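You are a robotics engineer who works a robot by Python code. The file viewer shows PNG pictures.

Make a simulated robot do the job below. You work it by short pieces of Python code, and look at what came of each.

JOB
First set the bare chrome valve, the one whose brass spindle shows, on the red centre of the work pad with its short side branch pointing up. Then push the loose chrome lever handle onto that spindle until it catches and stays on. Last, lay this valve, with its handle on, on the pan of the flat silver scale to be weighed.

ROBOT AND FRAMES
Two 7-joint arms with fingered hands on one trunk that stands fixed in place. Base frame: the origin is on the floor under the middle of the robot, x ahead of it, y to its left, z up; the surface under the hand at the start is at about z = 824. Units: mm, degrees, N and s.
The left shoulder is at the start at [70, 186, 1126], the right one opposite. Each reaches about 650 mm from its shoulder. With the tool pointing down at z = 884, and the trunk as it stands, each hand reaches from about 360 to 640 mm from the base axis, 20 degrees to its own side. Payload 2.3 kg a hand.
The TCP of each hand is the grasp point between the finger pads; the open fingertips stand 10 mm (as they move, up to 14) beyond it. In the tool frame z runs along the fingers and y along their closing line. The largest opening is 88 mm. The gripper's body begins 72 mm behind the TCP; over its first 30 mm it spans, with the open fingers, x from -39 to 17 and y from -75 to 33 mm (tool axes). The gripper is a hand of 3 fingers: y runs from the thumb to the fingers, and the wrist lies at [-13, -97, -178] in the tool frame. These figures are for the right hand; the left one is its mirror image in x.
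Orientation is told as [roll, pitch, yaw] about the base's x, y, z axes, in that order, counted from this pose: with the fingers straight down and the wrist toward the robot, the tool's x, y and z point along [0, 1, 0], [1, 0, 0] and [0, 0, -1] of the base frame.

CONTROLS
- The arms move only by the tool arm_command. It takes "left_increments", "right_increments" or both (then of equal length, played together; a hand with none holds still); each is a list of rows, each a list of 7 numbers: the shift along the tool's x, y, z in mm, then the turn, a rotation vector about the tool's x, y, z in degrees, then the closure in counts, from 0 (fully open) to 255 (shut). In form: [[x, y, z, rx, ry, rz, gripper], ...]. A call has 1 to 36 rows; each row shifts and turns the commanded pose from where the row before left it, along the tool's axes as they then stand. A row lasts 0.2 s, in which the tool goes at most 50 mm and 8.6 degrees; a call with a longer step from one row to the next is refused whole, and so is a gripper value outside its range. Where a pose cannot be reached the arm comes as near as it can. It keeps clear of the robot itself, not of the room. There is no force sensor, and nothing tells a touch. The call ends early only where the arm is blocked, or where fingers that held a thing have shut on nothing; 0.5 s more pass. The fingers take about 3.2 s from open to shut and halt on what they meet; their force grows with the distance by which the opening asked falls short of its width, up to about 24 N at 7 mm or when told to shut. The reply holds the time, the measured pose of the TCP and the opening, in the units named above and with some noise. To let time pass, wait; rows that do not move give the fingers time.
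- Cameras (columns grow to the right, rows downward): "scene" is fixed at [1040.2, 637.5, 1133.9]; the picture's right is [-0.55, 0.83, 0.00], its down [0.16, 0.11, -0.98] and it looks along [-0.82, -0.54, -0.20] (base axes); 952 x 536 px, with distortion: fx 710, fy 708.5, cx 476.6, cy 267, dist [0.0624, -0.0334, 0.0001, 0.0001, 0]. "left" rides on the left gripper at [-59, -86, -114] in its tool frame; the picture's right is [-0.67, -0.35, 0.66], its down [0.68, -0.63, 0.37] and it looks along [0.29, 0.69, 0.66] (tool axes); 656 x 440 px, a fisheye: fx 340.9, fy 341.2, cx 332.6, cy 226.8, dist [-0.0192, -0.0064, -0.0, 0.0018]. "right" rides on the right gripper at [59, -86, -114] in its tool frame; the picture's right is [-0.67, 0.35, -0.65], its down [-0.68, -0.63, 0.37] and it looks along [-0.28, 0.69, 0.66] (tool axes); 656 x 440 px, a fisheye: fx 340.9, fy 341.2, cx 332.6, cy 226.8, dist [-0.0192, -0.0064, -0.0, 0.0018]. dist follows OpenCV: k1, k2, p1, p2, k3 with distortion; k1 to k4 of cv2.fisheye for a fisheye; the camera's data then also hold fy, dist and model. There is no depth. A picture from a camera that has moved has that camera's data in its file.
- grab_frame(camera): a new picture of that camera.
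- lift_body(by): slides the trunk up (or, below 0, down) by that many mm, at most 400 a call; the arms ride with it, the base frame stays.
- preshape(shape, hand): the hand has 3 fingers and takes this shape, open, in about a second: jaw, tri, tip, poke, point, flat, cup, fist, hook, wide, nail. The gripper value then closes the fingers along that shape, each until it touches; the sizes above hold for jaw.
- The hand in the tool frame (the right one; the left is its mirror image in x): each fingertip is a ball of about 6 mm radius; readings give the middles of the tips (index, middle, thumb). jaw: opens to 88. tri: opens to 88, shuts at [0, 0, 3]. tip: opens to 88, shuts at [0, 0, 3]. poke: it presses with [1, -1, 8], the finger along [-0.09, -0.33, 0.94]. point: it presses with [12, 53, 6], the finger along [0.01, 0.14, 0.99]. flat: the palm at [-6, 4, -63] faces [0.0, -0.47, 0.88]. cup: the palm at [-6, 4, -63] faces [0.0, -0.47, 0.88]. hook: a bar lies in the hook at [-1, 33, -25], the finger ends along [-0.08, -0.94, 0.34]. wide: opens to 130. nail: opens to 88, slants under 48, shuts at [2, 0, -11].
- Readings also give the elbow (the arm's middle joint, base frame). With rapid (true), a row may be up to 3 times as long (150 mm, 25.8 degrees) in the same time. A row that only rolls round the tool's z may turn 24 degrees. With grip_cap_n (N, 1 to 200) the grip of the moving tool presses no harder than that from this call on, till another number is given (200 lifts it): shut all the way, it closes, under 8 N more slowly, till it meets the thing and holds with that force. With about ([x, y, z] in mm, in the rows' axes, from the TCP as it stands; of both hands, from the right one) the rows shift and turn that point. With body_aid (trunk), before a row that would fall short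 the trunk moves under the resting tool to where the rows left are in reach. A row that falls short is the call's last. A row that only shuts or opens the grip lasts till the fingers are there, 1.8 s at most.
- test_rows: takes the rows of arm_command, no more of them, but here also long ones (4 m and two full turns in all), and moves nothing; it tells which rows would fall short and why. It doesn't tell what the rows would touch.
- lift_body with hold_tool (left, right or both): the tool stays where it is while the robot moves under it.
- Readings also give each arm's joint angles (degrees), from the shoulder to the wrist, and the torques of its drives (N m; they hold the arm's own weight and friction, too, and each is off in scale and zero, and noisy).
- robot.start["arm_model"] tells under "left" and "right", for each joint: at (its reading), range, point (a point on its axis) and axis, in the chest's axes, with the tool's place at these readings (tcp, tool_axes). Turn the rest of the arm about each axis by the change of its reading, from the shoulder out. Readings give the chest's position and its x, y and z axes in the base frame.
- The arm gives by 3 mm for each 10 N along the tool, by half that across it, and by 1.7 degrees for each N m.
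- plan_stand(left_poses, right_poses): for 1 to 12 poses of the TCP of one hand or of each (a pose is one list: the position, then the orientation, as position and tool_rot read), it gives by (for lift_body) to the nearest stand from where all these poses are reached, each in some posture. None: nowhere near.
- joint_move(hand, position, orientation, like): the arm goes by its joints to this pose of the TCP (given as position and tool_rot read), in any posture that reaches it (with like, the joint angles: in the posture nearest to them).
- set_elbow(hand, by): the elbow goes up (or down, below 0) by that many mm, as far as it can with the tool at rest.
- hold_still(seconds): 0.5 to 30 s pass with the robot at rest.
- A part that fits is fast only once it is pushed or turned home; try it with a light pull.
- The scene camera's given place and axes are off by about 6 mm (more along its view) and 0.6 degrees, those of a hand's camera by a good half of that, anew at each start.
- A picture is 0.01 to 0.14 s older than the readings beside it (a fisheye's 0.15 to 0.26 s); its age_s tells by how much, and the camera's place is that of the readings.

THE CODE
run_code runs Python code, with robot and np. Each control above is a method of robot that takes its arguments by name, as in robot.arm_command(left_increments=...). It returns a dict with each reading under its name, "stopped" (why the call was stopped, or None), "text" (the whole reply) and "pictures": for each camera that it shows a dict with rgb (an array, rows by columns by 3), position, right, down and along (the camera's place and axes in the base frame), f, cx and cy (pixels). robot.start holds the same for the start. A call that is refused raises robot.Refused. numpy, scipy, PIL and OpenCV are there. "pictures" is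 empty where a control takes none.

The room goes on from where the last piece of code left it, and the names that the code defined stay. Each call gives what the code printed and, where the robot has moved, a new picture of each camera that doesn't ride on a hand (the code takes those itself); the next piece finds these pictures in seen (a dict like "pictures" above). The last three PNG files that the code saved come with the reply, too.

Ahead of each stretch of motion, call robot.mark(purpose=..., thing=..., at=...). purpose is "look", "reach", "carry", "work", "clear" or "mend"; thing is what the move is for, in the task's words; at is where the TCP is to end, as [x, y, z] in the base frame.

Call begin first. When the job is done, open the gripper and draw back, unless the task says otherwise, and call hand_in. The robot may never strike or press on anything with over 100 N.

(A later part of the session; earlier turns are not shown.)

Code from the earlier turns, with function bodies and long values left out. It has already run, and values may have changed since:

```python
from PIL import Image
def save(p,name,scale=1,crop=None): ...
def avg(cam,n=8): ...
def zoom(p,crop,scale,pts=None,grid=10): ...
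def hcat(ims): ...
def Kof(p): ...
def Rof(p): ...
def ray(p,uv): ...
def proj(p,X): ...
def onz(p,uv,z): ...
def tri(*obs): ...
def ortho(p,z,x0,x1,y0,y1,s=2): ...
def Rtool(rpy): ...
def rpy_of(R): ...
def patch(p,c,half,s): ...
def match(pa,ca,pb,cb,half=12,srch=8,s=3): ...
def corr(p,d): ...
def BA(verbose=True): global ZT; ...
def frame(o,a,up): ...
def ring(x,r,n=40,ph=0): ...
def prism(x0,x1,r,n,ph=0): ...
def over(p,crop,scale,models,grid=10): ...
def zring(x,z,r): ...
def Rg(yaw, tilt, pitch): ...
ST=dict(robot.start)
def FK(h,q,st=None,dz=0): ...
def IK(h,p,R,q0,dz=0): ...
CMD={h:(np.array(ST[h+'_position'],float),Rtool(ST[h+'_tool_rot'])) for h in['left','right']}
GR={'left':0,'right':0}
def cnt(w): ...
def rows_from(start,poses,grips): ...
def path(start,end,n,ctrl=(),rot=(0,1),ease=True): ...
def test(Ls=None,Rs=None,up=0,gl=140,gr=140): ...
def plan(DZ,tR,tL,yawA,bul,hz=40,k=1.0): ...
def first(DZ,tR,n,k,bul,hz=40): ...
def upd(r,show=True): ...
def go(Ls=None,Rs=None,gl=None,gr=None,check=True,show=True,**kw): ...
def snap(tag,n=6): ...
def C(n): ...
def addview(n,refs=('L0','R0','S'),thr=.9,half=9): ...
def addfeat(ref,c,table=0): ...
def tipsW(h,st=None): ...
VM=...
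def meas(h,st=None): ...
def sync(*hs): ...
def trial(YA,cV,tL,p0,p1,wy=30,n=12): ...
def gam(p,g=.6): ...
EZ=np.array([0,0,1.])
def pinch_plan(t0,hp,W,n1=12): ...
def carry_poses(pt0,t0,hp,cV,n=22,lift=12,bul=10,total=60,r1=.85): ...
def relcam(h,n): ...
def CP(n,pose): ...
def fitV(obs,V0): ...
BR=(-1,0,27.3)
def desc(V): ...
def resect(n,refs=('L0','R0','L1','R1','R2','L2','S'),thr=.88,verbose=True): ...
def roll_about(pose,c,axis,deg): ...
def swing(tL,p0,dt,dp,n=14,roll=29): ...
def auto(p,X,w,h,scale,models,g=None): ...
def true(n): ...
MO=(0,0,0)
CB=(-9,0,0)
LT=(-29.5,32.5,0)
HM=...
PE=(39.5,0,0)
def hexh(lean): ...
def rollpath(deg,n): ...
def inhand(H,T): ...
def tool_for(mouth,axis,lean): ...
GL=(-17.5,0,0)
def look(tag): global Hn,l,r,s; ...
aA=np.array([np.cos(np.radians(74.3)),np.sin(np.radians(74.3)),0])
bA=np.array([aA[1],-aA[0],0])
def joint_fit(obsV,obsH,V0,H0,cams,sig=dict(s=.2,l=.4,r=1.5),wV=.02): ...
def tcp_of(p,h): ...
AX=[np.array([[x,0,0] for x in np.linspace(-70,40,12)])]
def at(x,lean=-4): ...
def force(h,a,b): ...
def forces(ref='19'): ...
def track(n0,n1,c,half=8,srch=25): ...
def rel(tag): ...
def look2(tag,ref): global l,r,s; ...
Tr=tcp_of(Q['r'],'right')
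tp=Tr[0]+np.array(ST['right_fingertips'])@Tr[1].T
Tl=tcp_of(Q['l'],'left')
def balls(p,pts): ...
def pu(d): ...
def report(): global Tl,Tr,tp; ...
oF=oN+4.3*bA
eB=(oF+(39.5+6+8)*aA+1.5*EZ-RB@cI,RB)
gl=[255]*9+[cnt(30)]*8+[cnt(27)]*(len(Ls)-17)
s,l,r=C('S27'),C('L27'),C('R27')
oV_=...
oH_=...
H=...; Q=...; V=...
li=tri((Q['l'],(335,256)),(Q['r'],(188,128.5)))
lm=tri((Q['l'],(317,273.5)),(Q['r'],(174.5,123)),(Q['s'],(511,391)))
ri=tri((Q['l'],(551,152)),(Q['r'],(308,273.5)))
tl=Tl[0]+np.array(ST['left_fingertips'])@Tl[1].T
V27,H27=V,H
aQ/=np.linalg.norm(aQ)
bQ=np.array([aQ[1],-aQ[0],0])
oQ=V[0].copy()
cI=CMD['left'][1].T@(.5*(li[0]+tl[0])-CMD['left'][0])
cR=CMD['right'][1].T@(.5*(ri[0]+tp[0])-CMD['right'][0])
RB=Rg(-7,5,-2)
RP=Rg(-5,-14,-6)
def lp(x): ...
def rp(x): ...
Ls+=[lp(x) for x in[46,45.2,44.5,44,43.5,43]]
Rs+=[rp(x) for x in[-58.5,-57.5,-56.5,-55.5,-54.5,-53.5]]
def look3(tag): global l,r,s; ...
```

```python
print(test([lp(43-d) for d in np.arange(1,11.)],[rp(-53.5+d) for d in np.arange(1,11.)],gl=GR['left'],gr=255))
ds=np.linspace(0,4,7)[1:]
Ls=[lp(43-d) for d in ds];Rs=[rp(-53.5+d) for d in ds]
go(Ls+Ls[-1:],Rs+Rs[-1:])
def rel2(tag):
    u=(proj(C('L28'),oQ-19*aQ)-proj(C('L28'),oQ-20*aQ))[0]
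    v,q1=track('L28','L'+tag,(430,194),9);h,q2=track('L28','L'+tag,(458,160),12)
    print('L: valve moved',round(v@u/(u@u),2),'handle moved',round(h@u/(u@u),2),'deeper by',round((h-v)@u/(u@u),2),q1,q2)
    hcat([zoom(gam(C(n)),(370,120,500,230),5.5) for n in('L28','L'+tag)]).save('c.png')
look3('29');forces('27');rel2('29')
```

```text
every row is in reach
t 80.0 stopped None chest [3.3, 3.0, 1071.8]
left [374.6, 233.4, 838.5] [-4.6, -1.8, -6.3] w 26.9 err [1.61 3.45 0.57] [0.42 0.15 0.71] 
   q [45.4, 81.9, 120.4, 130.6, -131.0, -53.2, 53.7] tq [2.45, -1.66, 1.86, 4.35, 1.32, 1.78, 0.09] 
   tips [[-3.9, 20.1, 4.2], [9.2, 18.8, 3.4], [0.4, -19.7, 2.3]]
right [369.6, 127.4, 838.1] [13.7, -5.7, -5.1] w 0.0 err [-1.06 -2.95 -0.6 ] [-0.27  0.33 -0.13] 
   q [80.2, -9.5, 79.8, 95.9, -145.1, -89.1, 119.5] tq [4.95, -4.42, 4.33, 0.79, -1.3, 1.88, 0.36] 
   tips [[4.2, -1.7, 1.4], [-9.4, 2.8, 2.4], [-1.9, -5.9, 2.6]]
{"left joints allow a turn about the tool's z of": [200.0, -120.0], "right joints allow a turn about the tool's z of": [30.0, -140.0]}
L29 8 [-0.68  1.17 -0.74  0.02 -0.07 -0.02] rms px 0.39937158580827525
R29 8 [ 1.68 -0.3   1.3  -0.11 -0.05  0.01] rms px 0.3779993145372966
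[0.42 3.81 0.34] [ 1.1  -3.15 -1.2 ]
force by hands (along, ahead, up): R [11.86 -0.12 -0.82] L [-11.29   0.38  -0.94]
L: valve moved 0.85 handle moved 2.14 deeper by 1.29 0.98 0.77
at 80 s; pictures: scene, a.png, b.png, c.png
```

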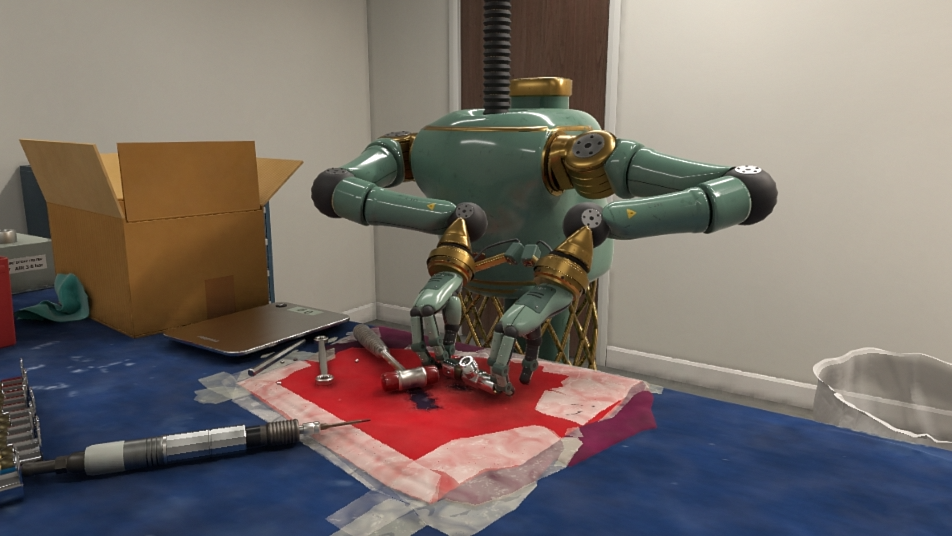

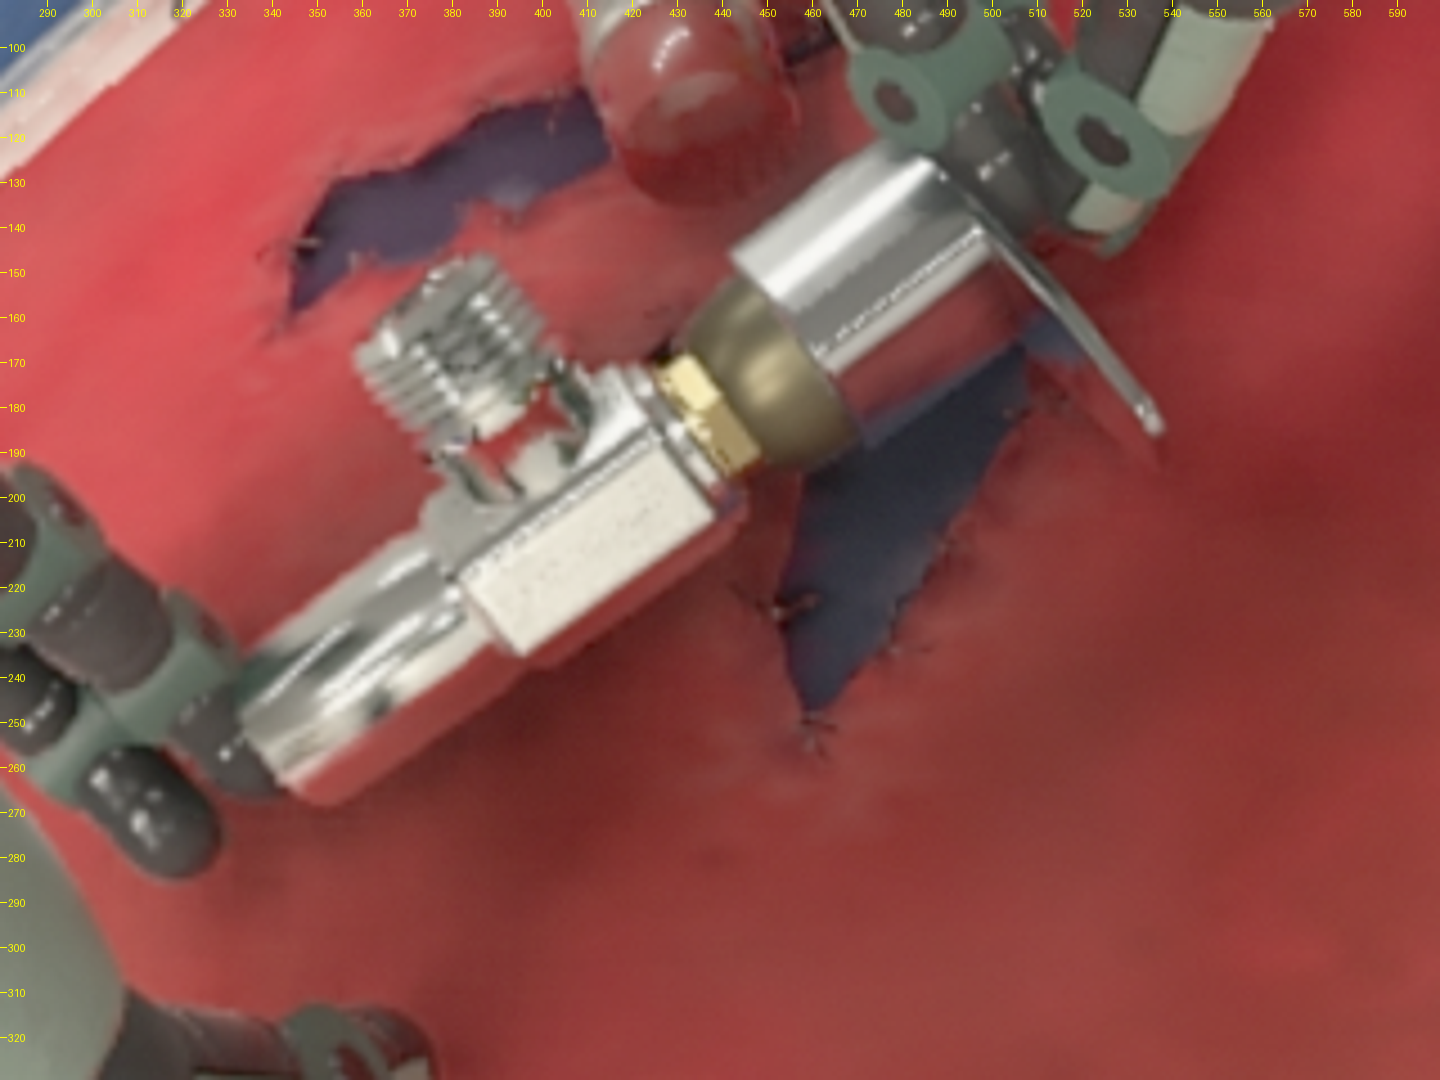

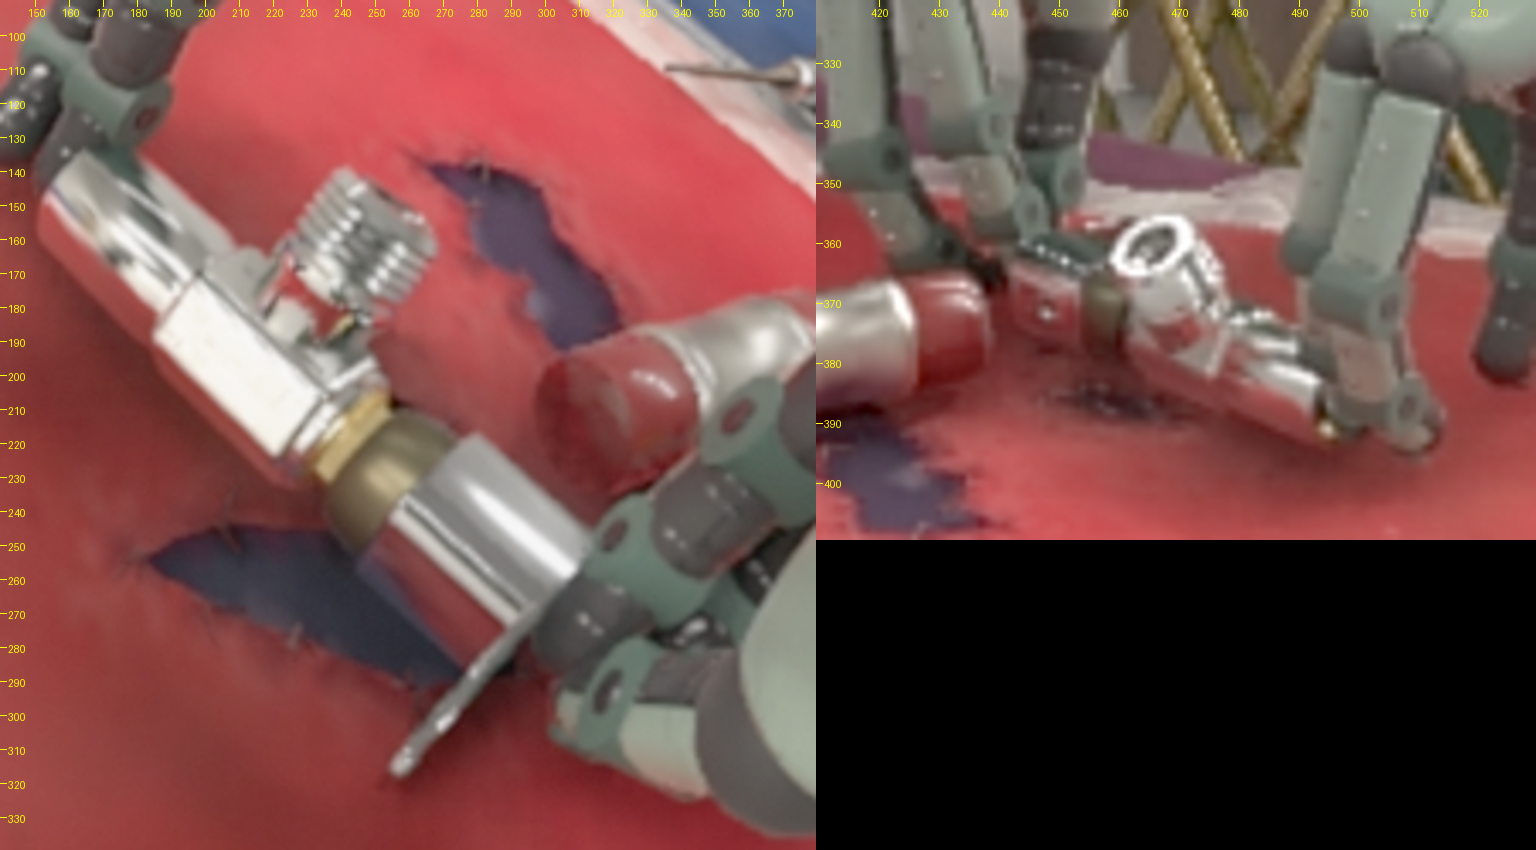

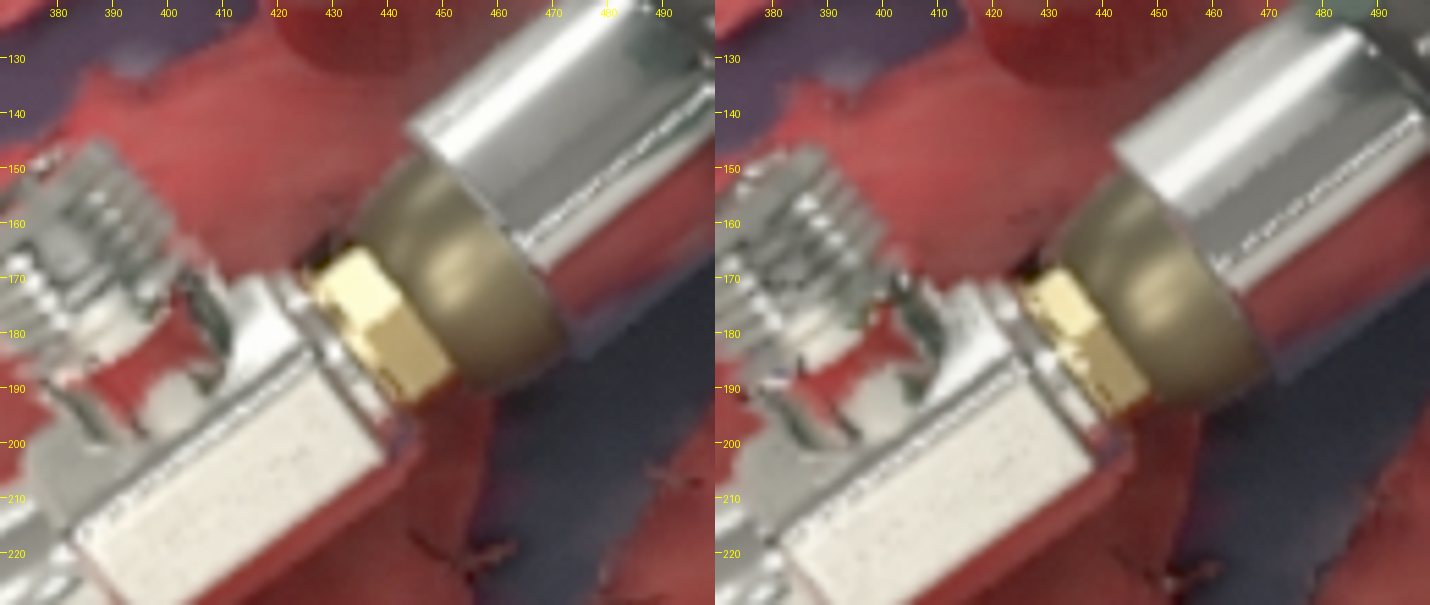

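```python
ds=4+np.linspace(0,4,7)[1:]
Ls=[lp(43-d) for d in ds];Rs=[rp(-53.5+d) for d in ds]
go(Ls+Ls[-1:],Rs+Rs[-1:])
look3('30');forces('27');rel2('30')
```

```text
t 81.8 stopped None chest [4.3, 3.3, 1072.7]
left [374.3, 233.9, 838.3] [-4.3, -1.8, -5.8] w 28.2 err [2.23 7.84 0.37] [0.72 0.12 1.22] 
   q [45.5, 81.5, 120.3, 131.3, -132.1, -54.5, 55.1] tq [1.76, -5.3, 1.43, 8.32, 2.45, 3.07, 0.35] 
   tips [[-4.4, 19.3, 3.0], [9.2, 18.8, 3.4], [0.4, -19.7, 2.3]]
right [370.7, 129.1, 837.7] [13.8, -5.6, -5.1] w 1.4 err [-0.88 -5.14 -1.  ] [-0.16  0.42 -0.12] 
   q [80.3, -9.6, 79.8, 95.7, -145.0, -88.9, 119.5] tq [6.04, -5.79, 5.89, 1.1, -2.2, 3.08, 0.62] 
   tips [[4.6, -4.2, -0.1], [-9.4, 2.8, 2.4], [-4.4, -8.2, 1.0]]
{"left joints allow a turn about the tool's z of": [200.0, -120.0], "right joints allow a turn about the tool's z of": [30.0, -140.0]}
L30 8 [-0.27 -0.39 -0.47 -0.1  -0.04 -0.06] rms px 0.41891101562216576
R30 8 [ 0.62  0.25  0.55 -0.03 -0.05  0.01] rms px 0.34969014640450397
[1.09 6.87 0.05] [ 0.51 -5.44 -1.45]
force by hands (along, ahead, up): R [19.42 -0.03  0.42] L [-20.99  -1.54   1.55]
L: valve moved 2.24 handle moved 3.88 deeper by 1.64 0.96 0.7
at 82 s; pictures: scene, a.png, b.png, c.png
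```

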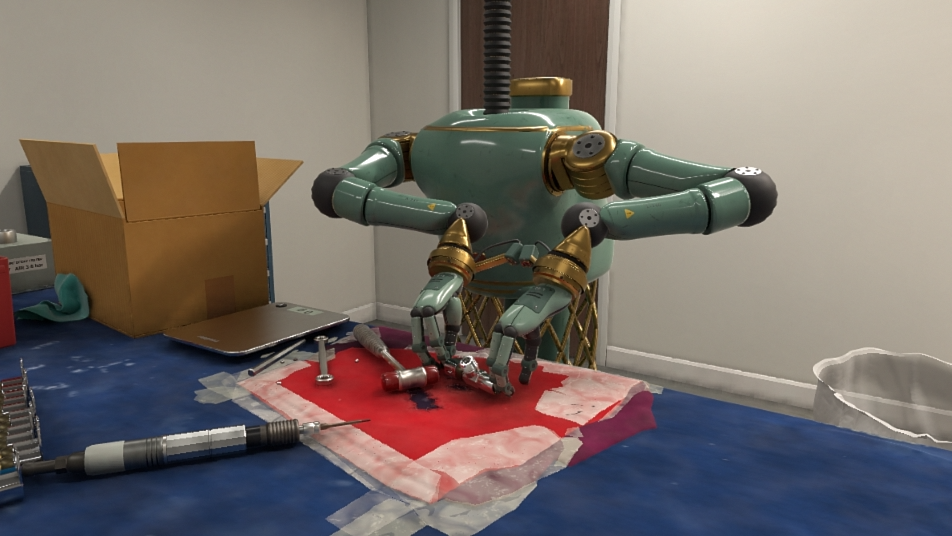

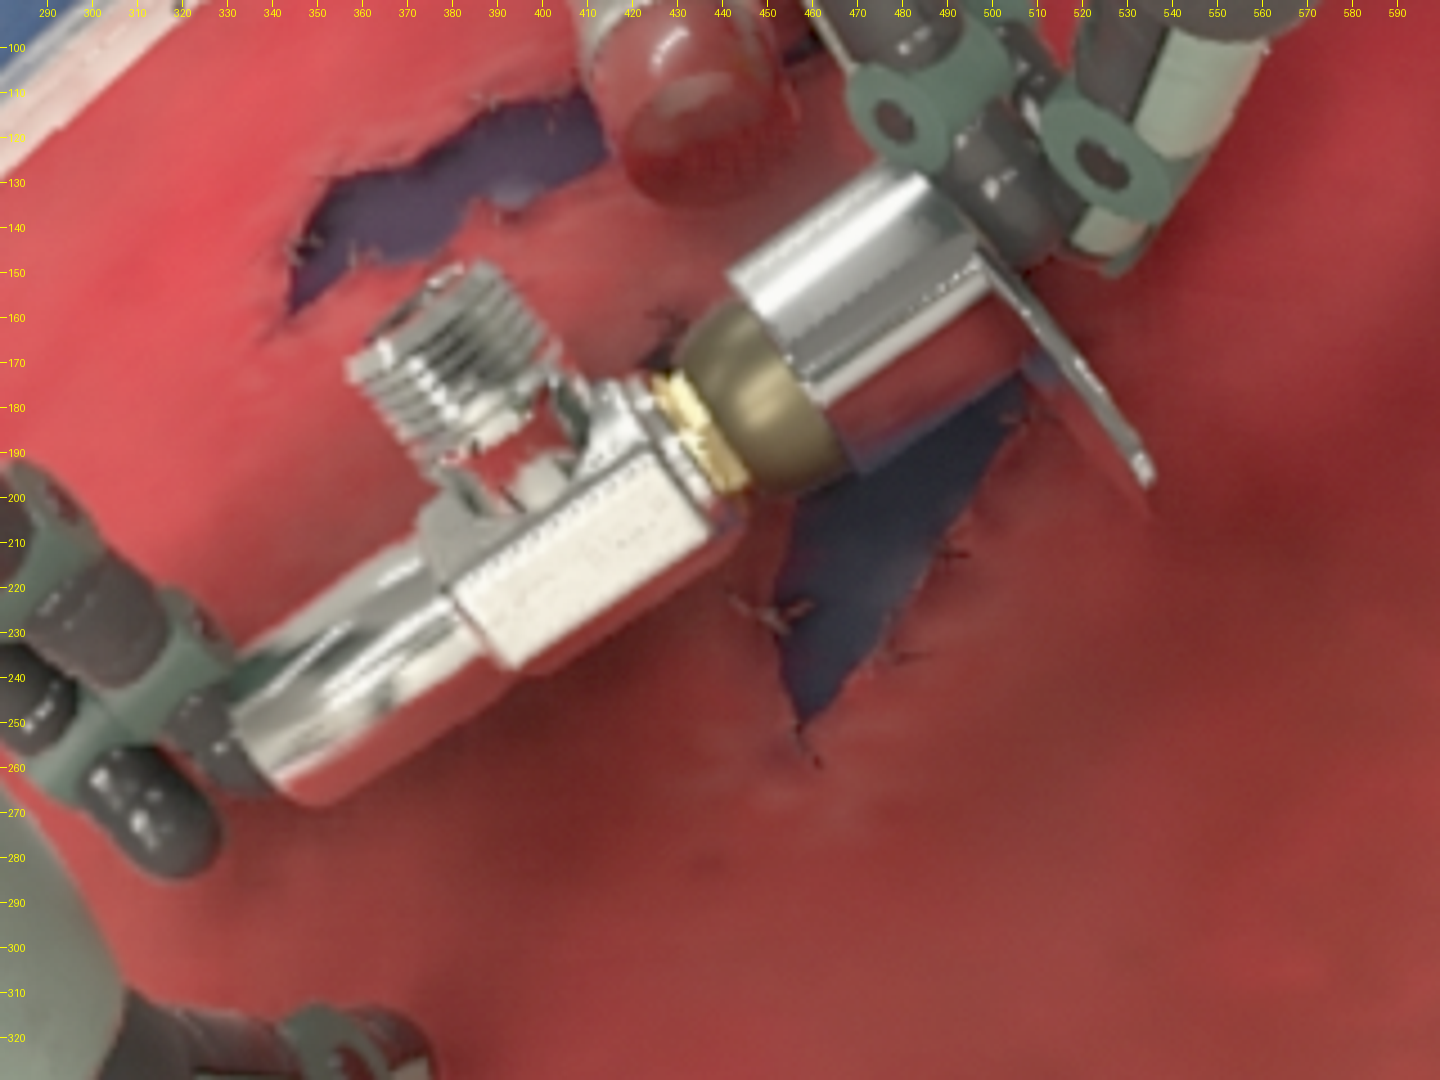

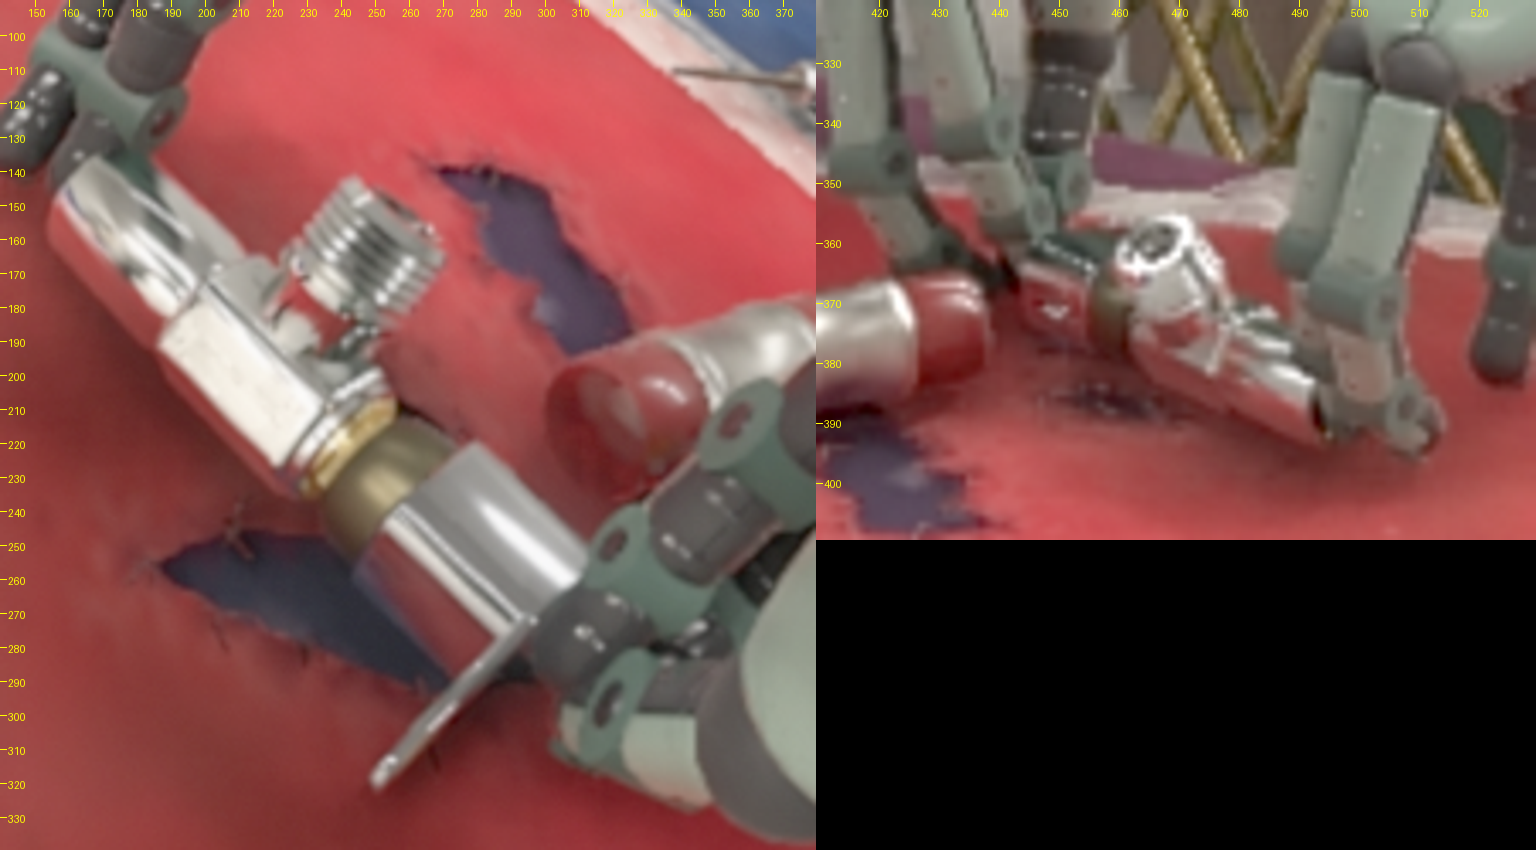

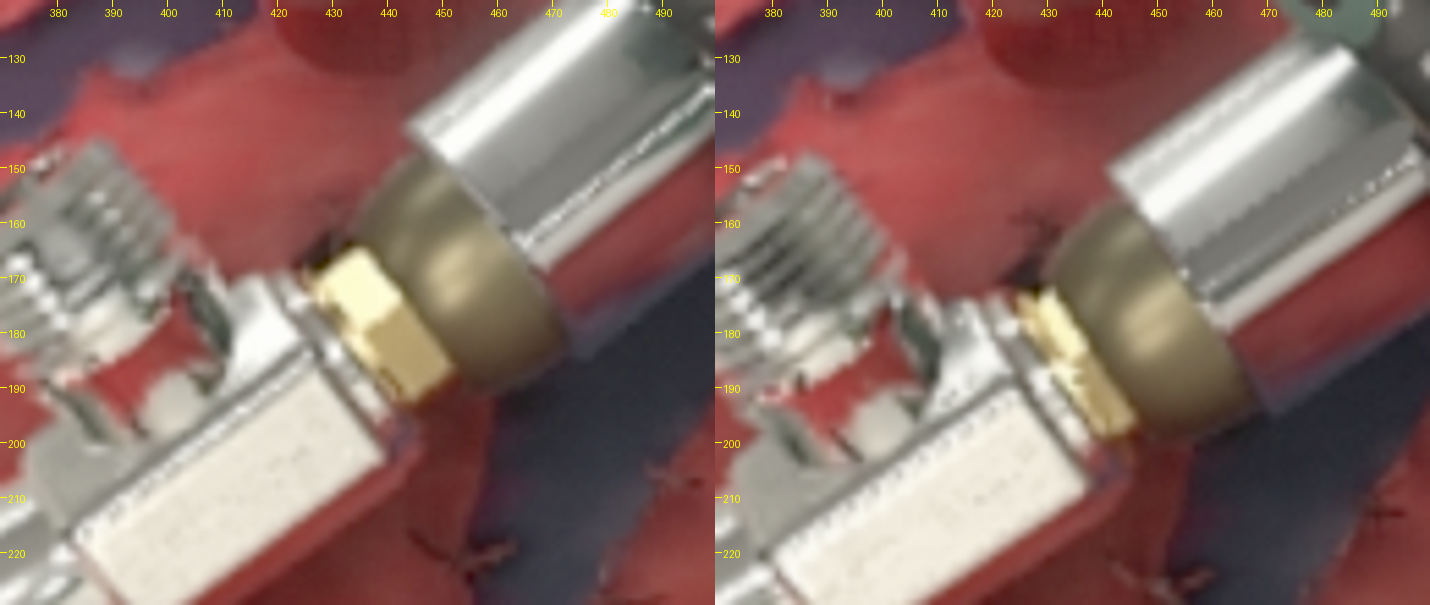

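```python
def rp2(d):
    p,R=rp(-53.5+d);w=np.clip((d-8)/4,0,2);return (p+w*(1.0*bQ-.3*EZ),R)
print(test([lp(43-d) for d in np.arange(9,18.)],[rp2(d) for d in np.arange(9,18.)],gl=GR['left'],gr=255))
ds=8+np.linspace(0,3.5,6)[1:]
Ls=[lp(43-d) for d in ds];Rs=[rp2(d) for d in ds]
go(Ls+Ls[-1:],Rs+Rs[-1:])
look3('31');forces('27');rel2('31')
hcat([zoom(gam(C(n)),(390,135,490,225),5) for n in('L29','L30','L31')]).save('c.png')
```

```text
every row is in reach
t 83.5 stopped None chest [3.0, 3.5, 1072.2]
left [373.1, 233.9, 838.5] [-4.4, -1.8, -5.5] w 27.4 err [ 1.83 11.25  0.57] [0.62 0.13 1.52] 
   q [45.6, 81.4, 120.3, 131.2, -132.2, -54.7, 55.4] tq [1.06, -10.23, 0.03, 11.83, 4.06, 4.31, 0.37] 
   tips [[-4.8, 19.3, 3.9], [9.2, 18.8, 3.4], [0.4, -19.7, 2.3]]
right [372.9, 129.6, 837.8] [14.4, -6.0, -4.6] w 3.5 err [-0.33 -7.85 -0.64] [ 0.4  -0.03  0.44] 
   q [80.3, -9.4, 79.6, 95.4, -145.5, -87.8, 119.3] tq [6.22, -7.5, 6.88, 1.01, -2.75, 4.18, 0.94] 
   tips [[3.8, -7.8, -3.3], [-9.4, 2.8, 2.4], [-4.6, -8.7, 1.0]]
{"left joints allow a turn about the tool's z of": [210.0, -120.0], "right joints allow a turn about the tool's z of": [30.0, -140.0]}
L31 8 [ 1.21 -0.34 -0.24  0.03 -0.02 -0.04] rms px 0.3979337711776594
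R31 8 [-0.37  0.64  0.7  -0.13 -0.11 -0.05] rms px 0.2345662450654069
[ 1.42 10.17  0.11] [ 0.23 -6.89 -0.94]
force by hands (along, ahead, up): R [27.16  0.57 -1.1 ] L [-31.74  -2.4   -0.21]
L: valve moved 2.69 handle moved 3.67 deeper by 0.99 0.92 0.63
at 83 s; pictures: scene, a.png, b.png, c.png
```

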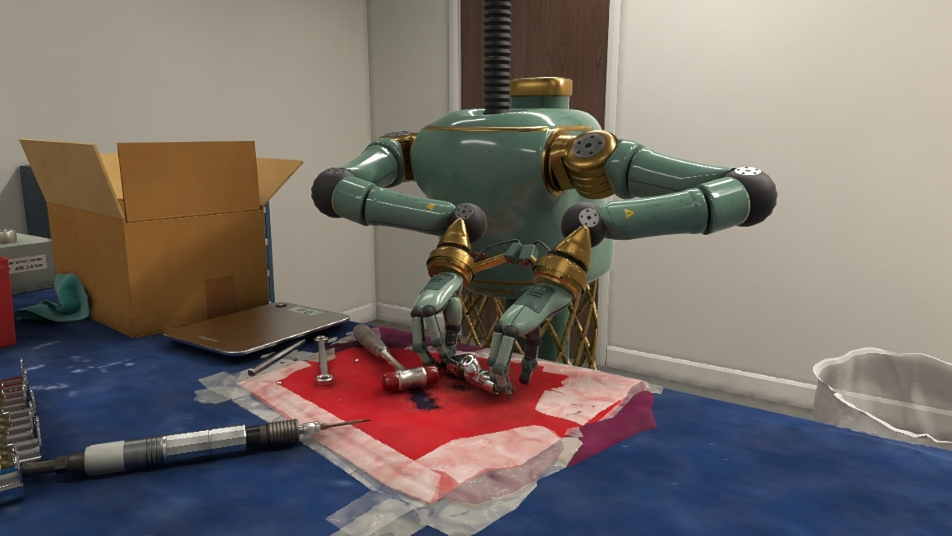

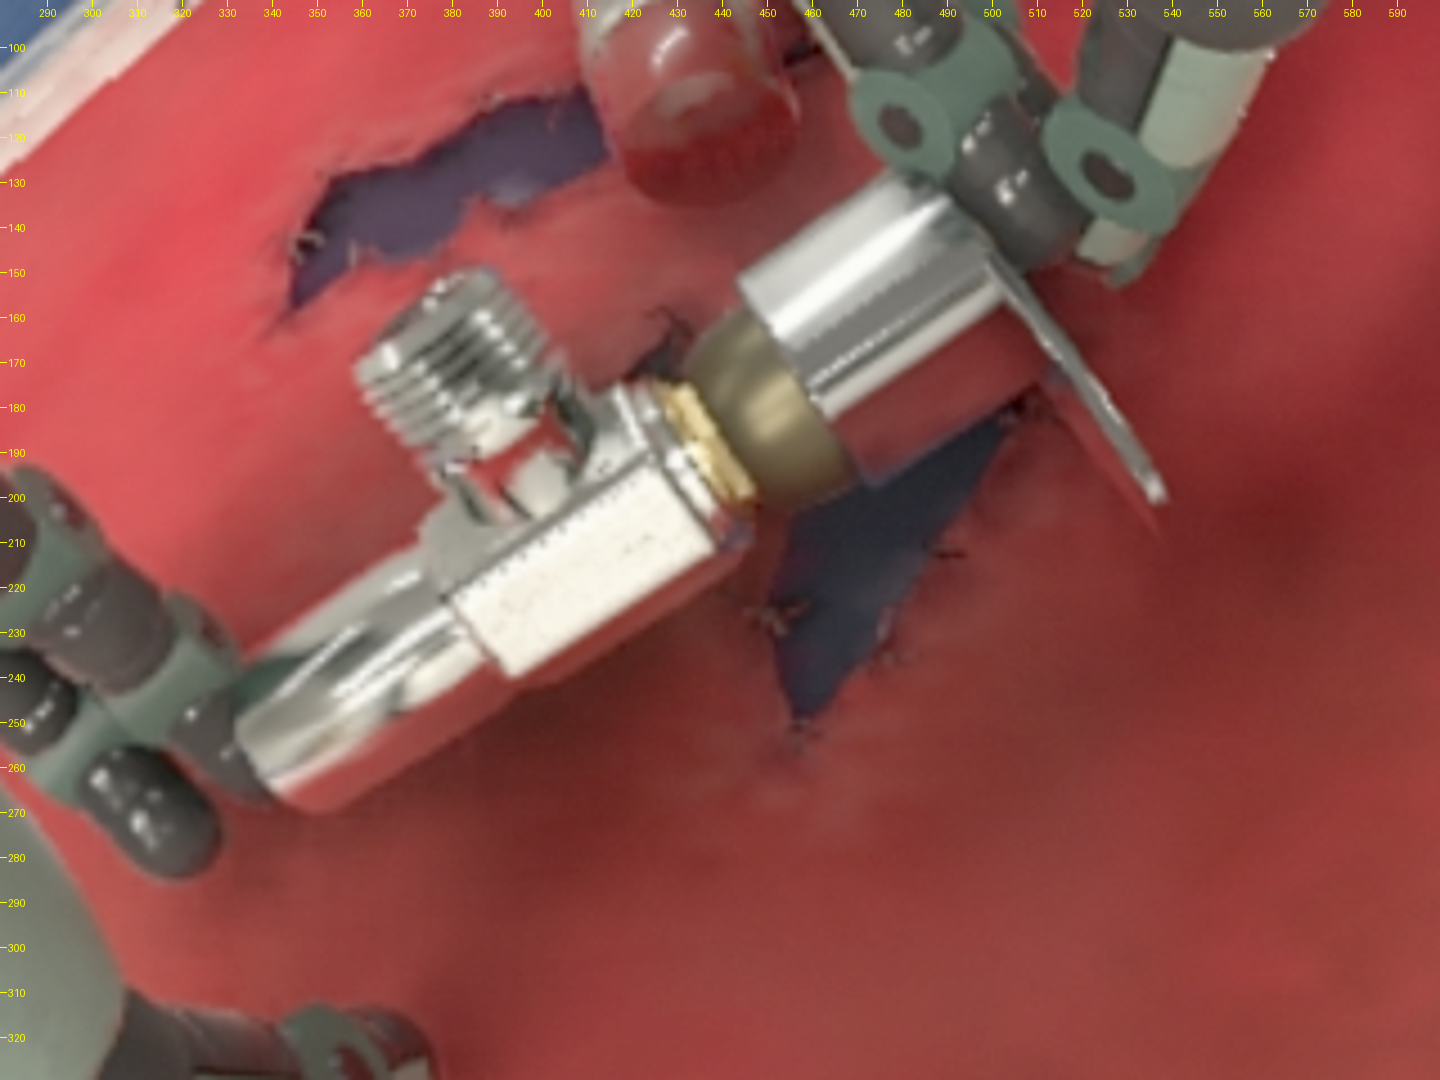

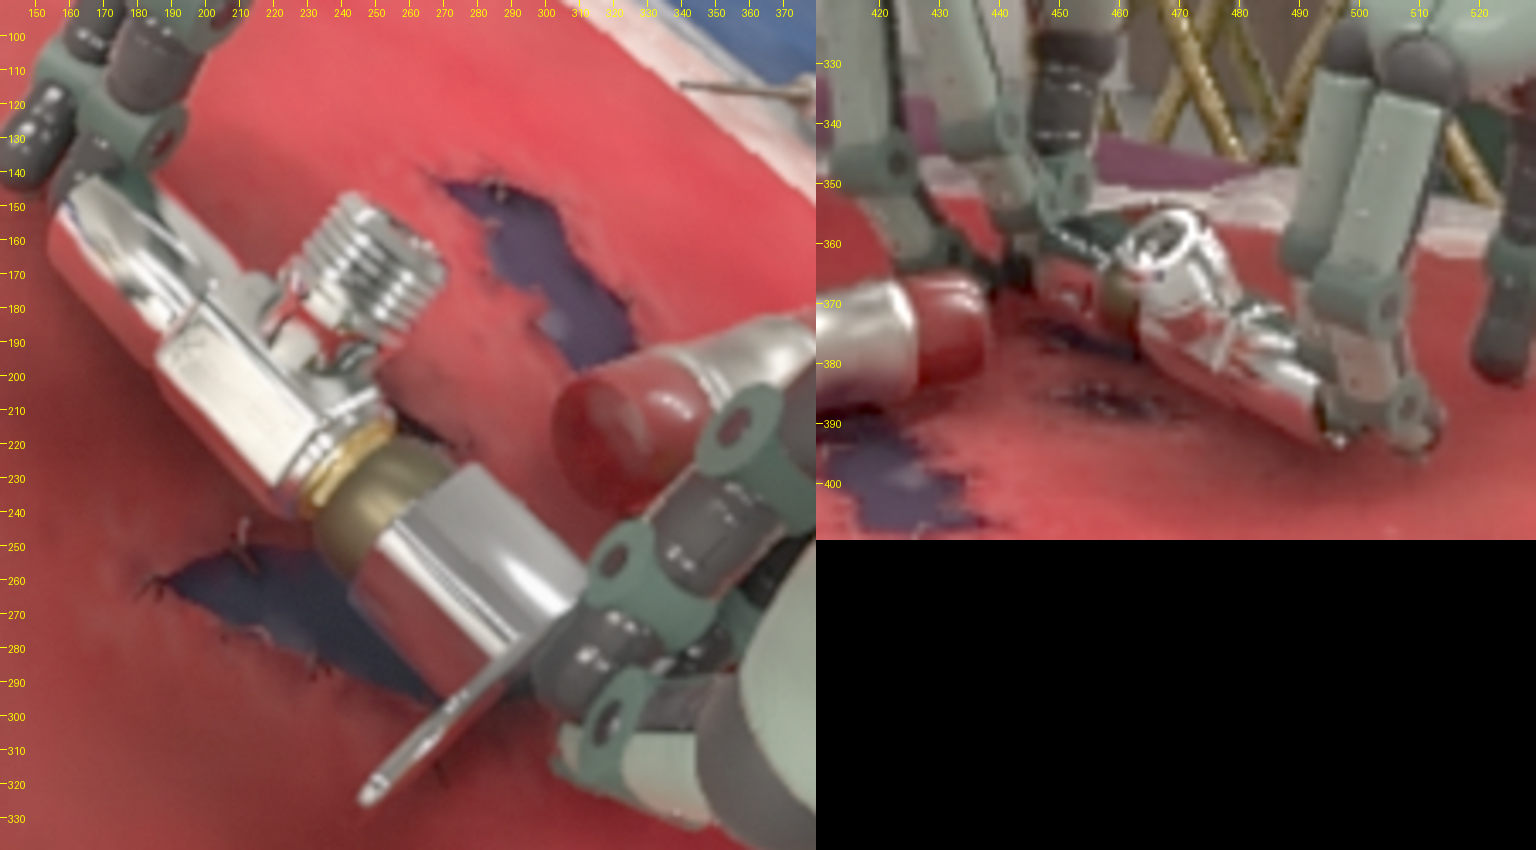

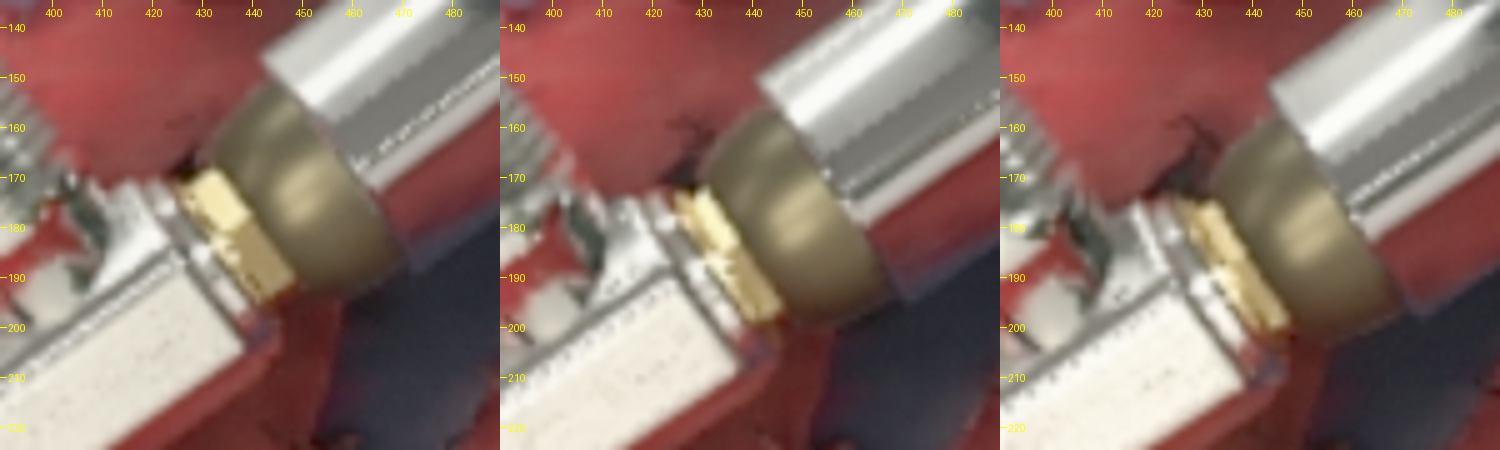

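```python
ds=[9,6,3,0,-2,-3.5]
Ls=[lp(43-d) for d in ds];Rs=[rp2(d) for d in ds]
robot.mark(purpose='work',thing='ease off the pressed lever handle before the check pull',at=[float(v) for v in Rs[-1][0]])
go(Ls+Ls[-1:],Rs+Rs[-1:])
look3('32');forces('27')
hcat([zoom(gam(C(n)),(390,135,490,225),5) for n in('L28','L31','L32')]).save('c.png')
```

```text
t 85.4 stopped None chest [3.5, 3.6, 1072.1]
left [374.9, 237.5, 838.4] [-4.9, -1.7, -6.9] w 28.2 err [0.19 0.25 0.47] [0.14 0.29 0.1 ] 
   q [45.9, 82.8, 119.7, 129.9, -129.6, -51.5, 52.1] tq [3.31, 2.56, 2.77, 0.68, -0.12, 0.28, -0.04] 
   tips [[-7.1, 20.2, 3.4], [9.2, 18.8, 3.4], [0.4, -19.7, 2.3]]
right [368.2, 123.3, 838.8] [14.0, -5.8, -4.8] w 3.1 err [-0.74  0.25  0.1 ] [0.02 0.2  0.2 ] 
   q [80.8, -8.1, 79.5, 98.1, -145.0, -89.1, 120.4] tq [4.91, -1.41, 2.72, 0.1, -0.45, -0.04, 0.03] 
   tips [[7.9, 2.5, 1.8], [-9.8, 4.5, 2.7], [-2.1, -7.0, -0.4]]
{"left joints allow a turn about the tool's z of": [200.0, -130.0], "right joints allow a turn about the tool's z of": [40.0, -150.0]}
L32 8 [ 0.7  -0.16  0.52 -0.01 -0.04 -0.04] rms px 0.49229102223053317
R32 10 [ 1.43 -0.17  0.63 -0.14 -0.16 -0.04] rms px 0.8642658244294879
[-1.24 -0.05 -0.23] [ 0.88  0.16 -0.04]
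force by hands (along, ahead, up): R [0.62 1.03 0.27] L [-0.34  0.16 -0.21]
at 85 s; pictures: scene, a.png, b.png, c.png
```

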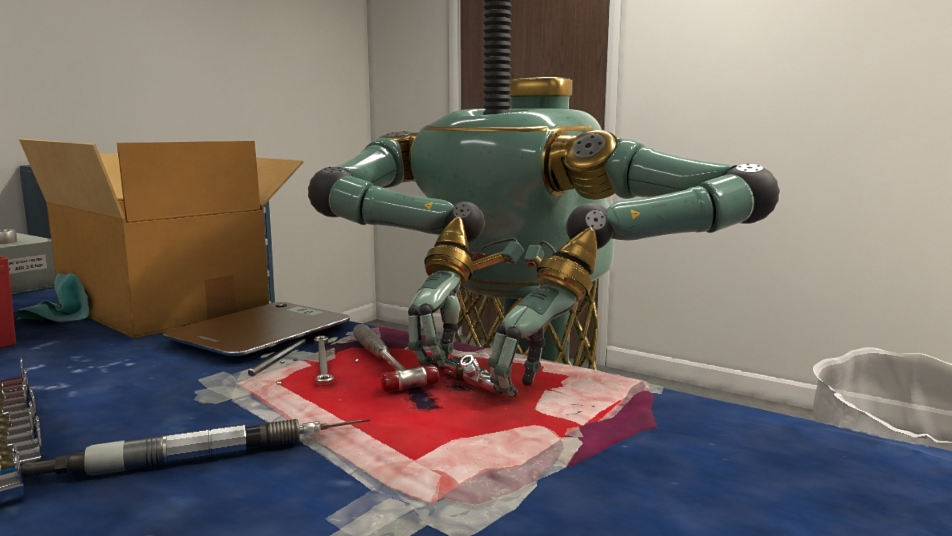

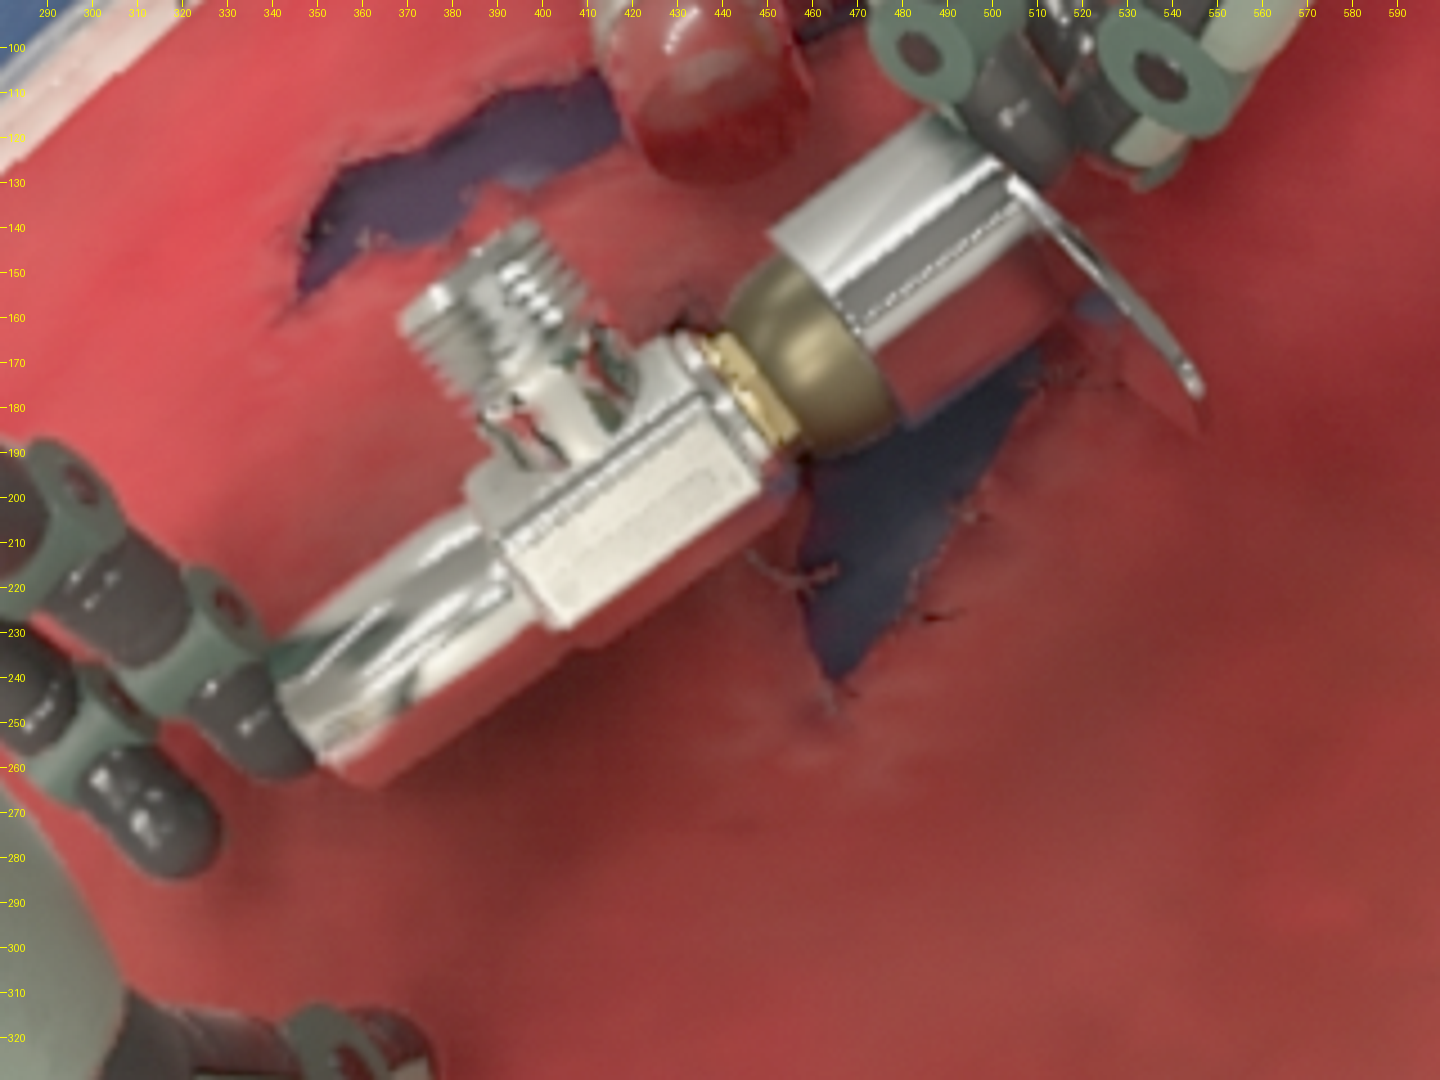

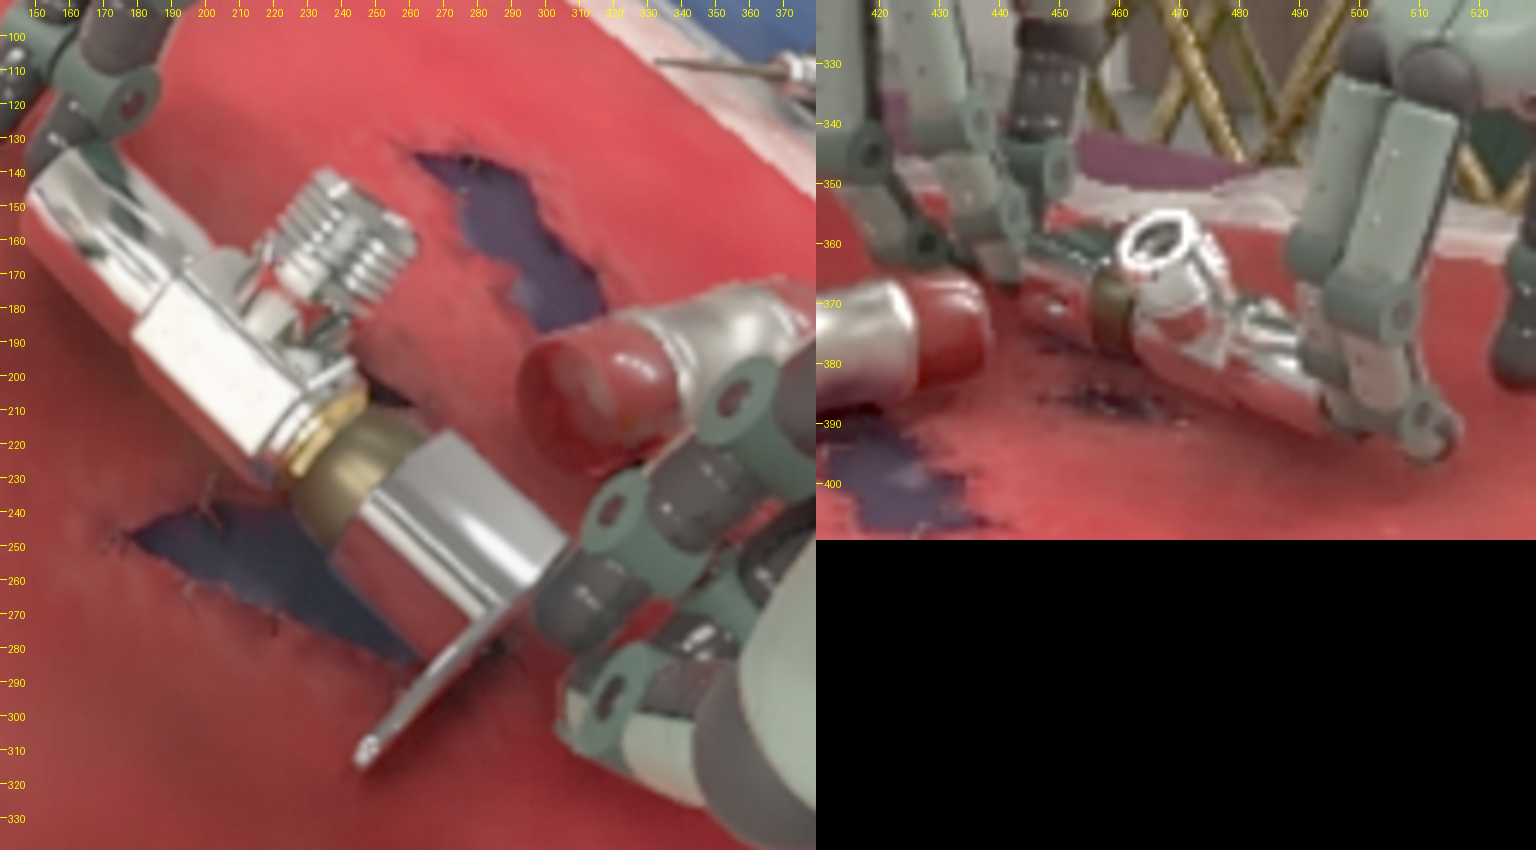

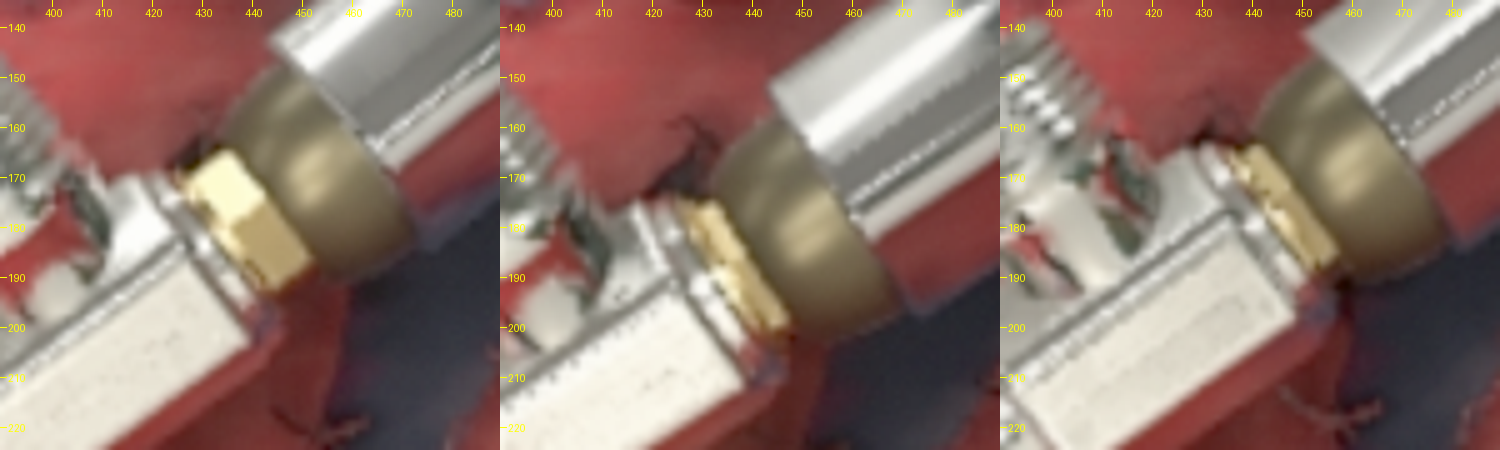

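```python
import inspect
snap('33',3)
```

```text
at 85 s; pictures: none, as the robot has not moved
```

```python
look3('33')
Image.fromarray(s['rgb']).save('c.png')
print(ST['left_position'],ST['right_position'],GR, BR,PE,GL,MO,CB,LT)
desc(V27);desc(H27)
```

```text
L33 8 [ 0.71 -0.17  0.51 -0.01 -0.04 -0.04] rms px 0.49124402489122043
R33 10 [ 1.42 -0.17  0.64 -0.14 -0.15 -0.05] rms px 0.8588819079519968
[-1.24 -0.05 -0.23] [ 0.89  0.17 -0.05]
[374.9, 237.5, 838.4] [368.2, 123.3, 838.8] {'left': 177.0, 'right': 255.0} (-1, 0, 27.3) (39.5, 0, 0) (-17.5, 0, 0) (0, 0, 0) (-9, 0, 0) (-29.5, 32.5, 0)
o [382.51 184.87 837.43] heading 76.7 elev 0.4 lean 30.7
o [376.95 163.82 836.5 ] heading 82.4 elev -0.1 lean -5.1
at 85 s; pictures: a.png, b.png, c.png
```

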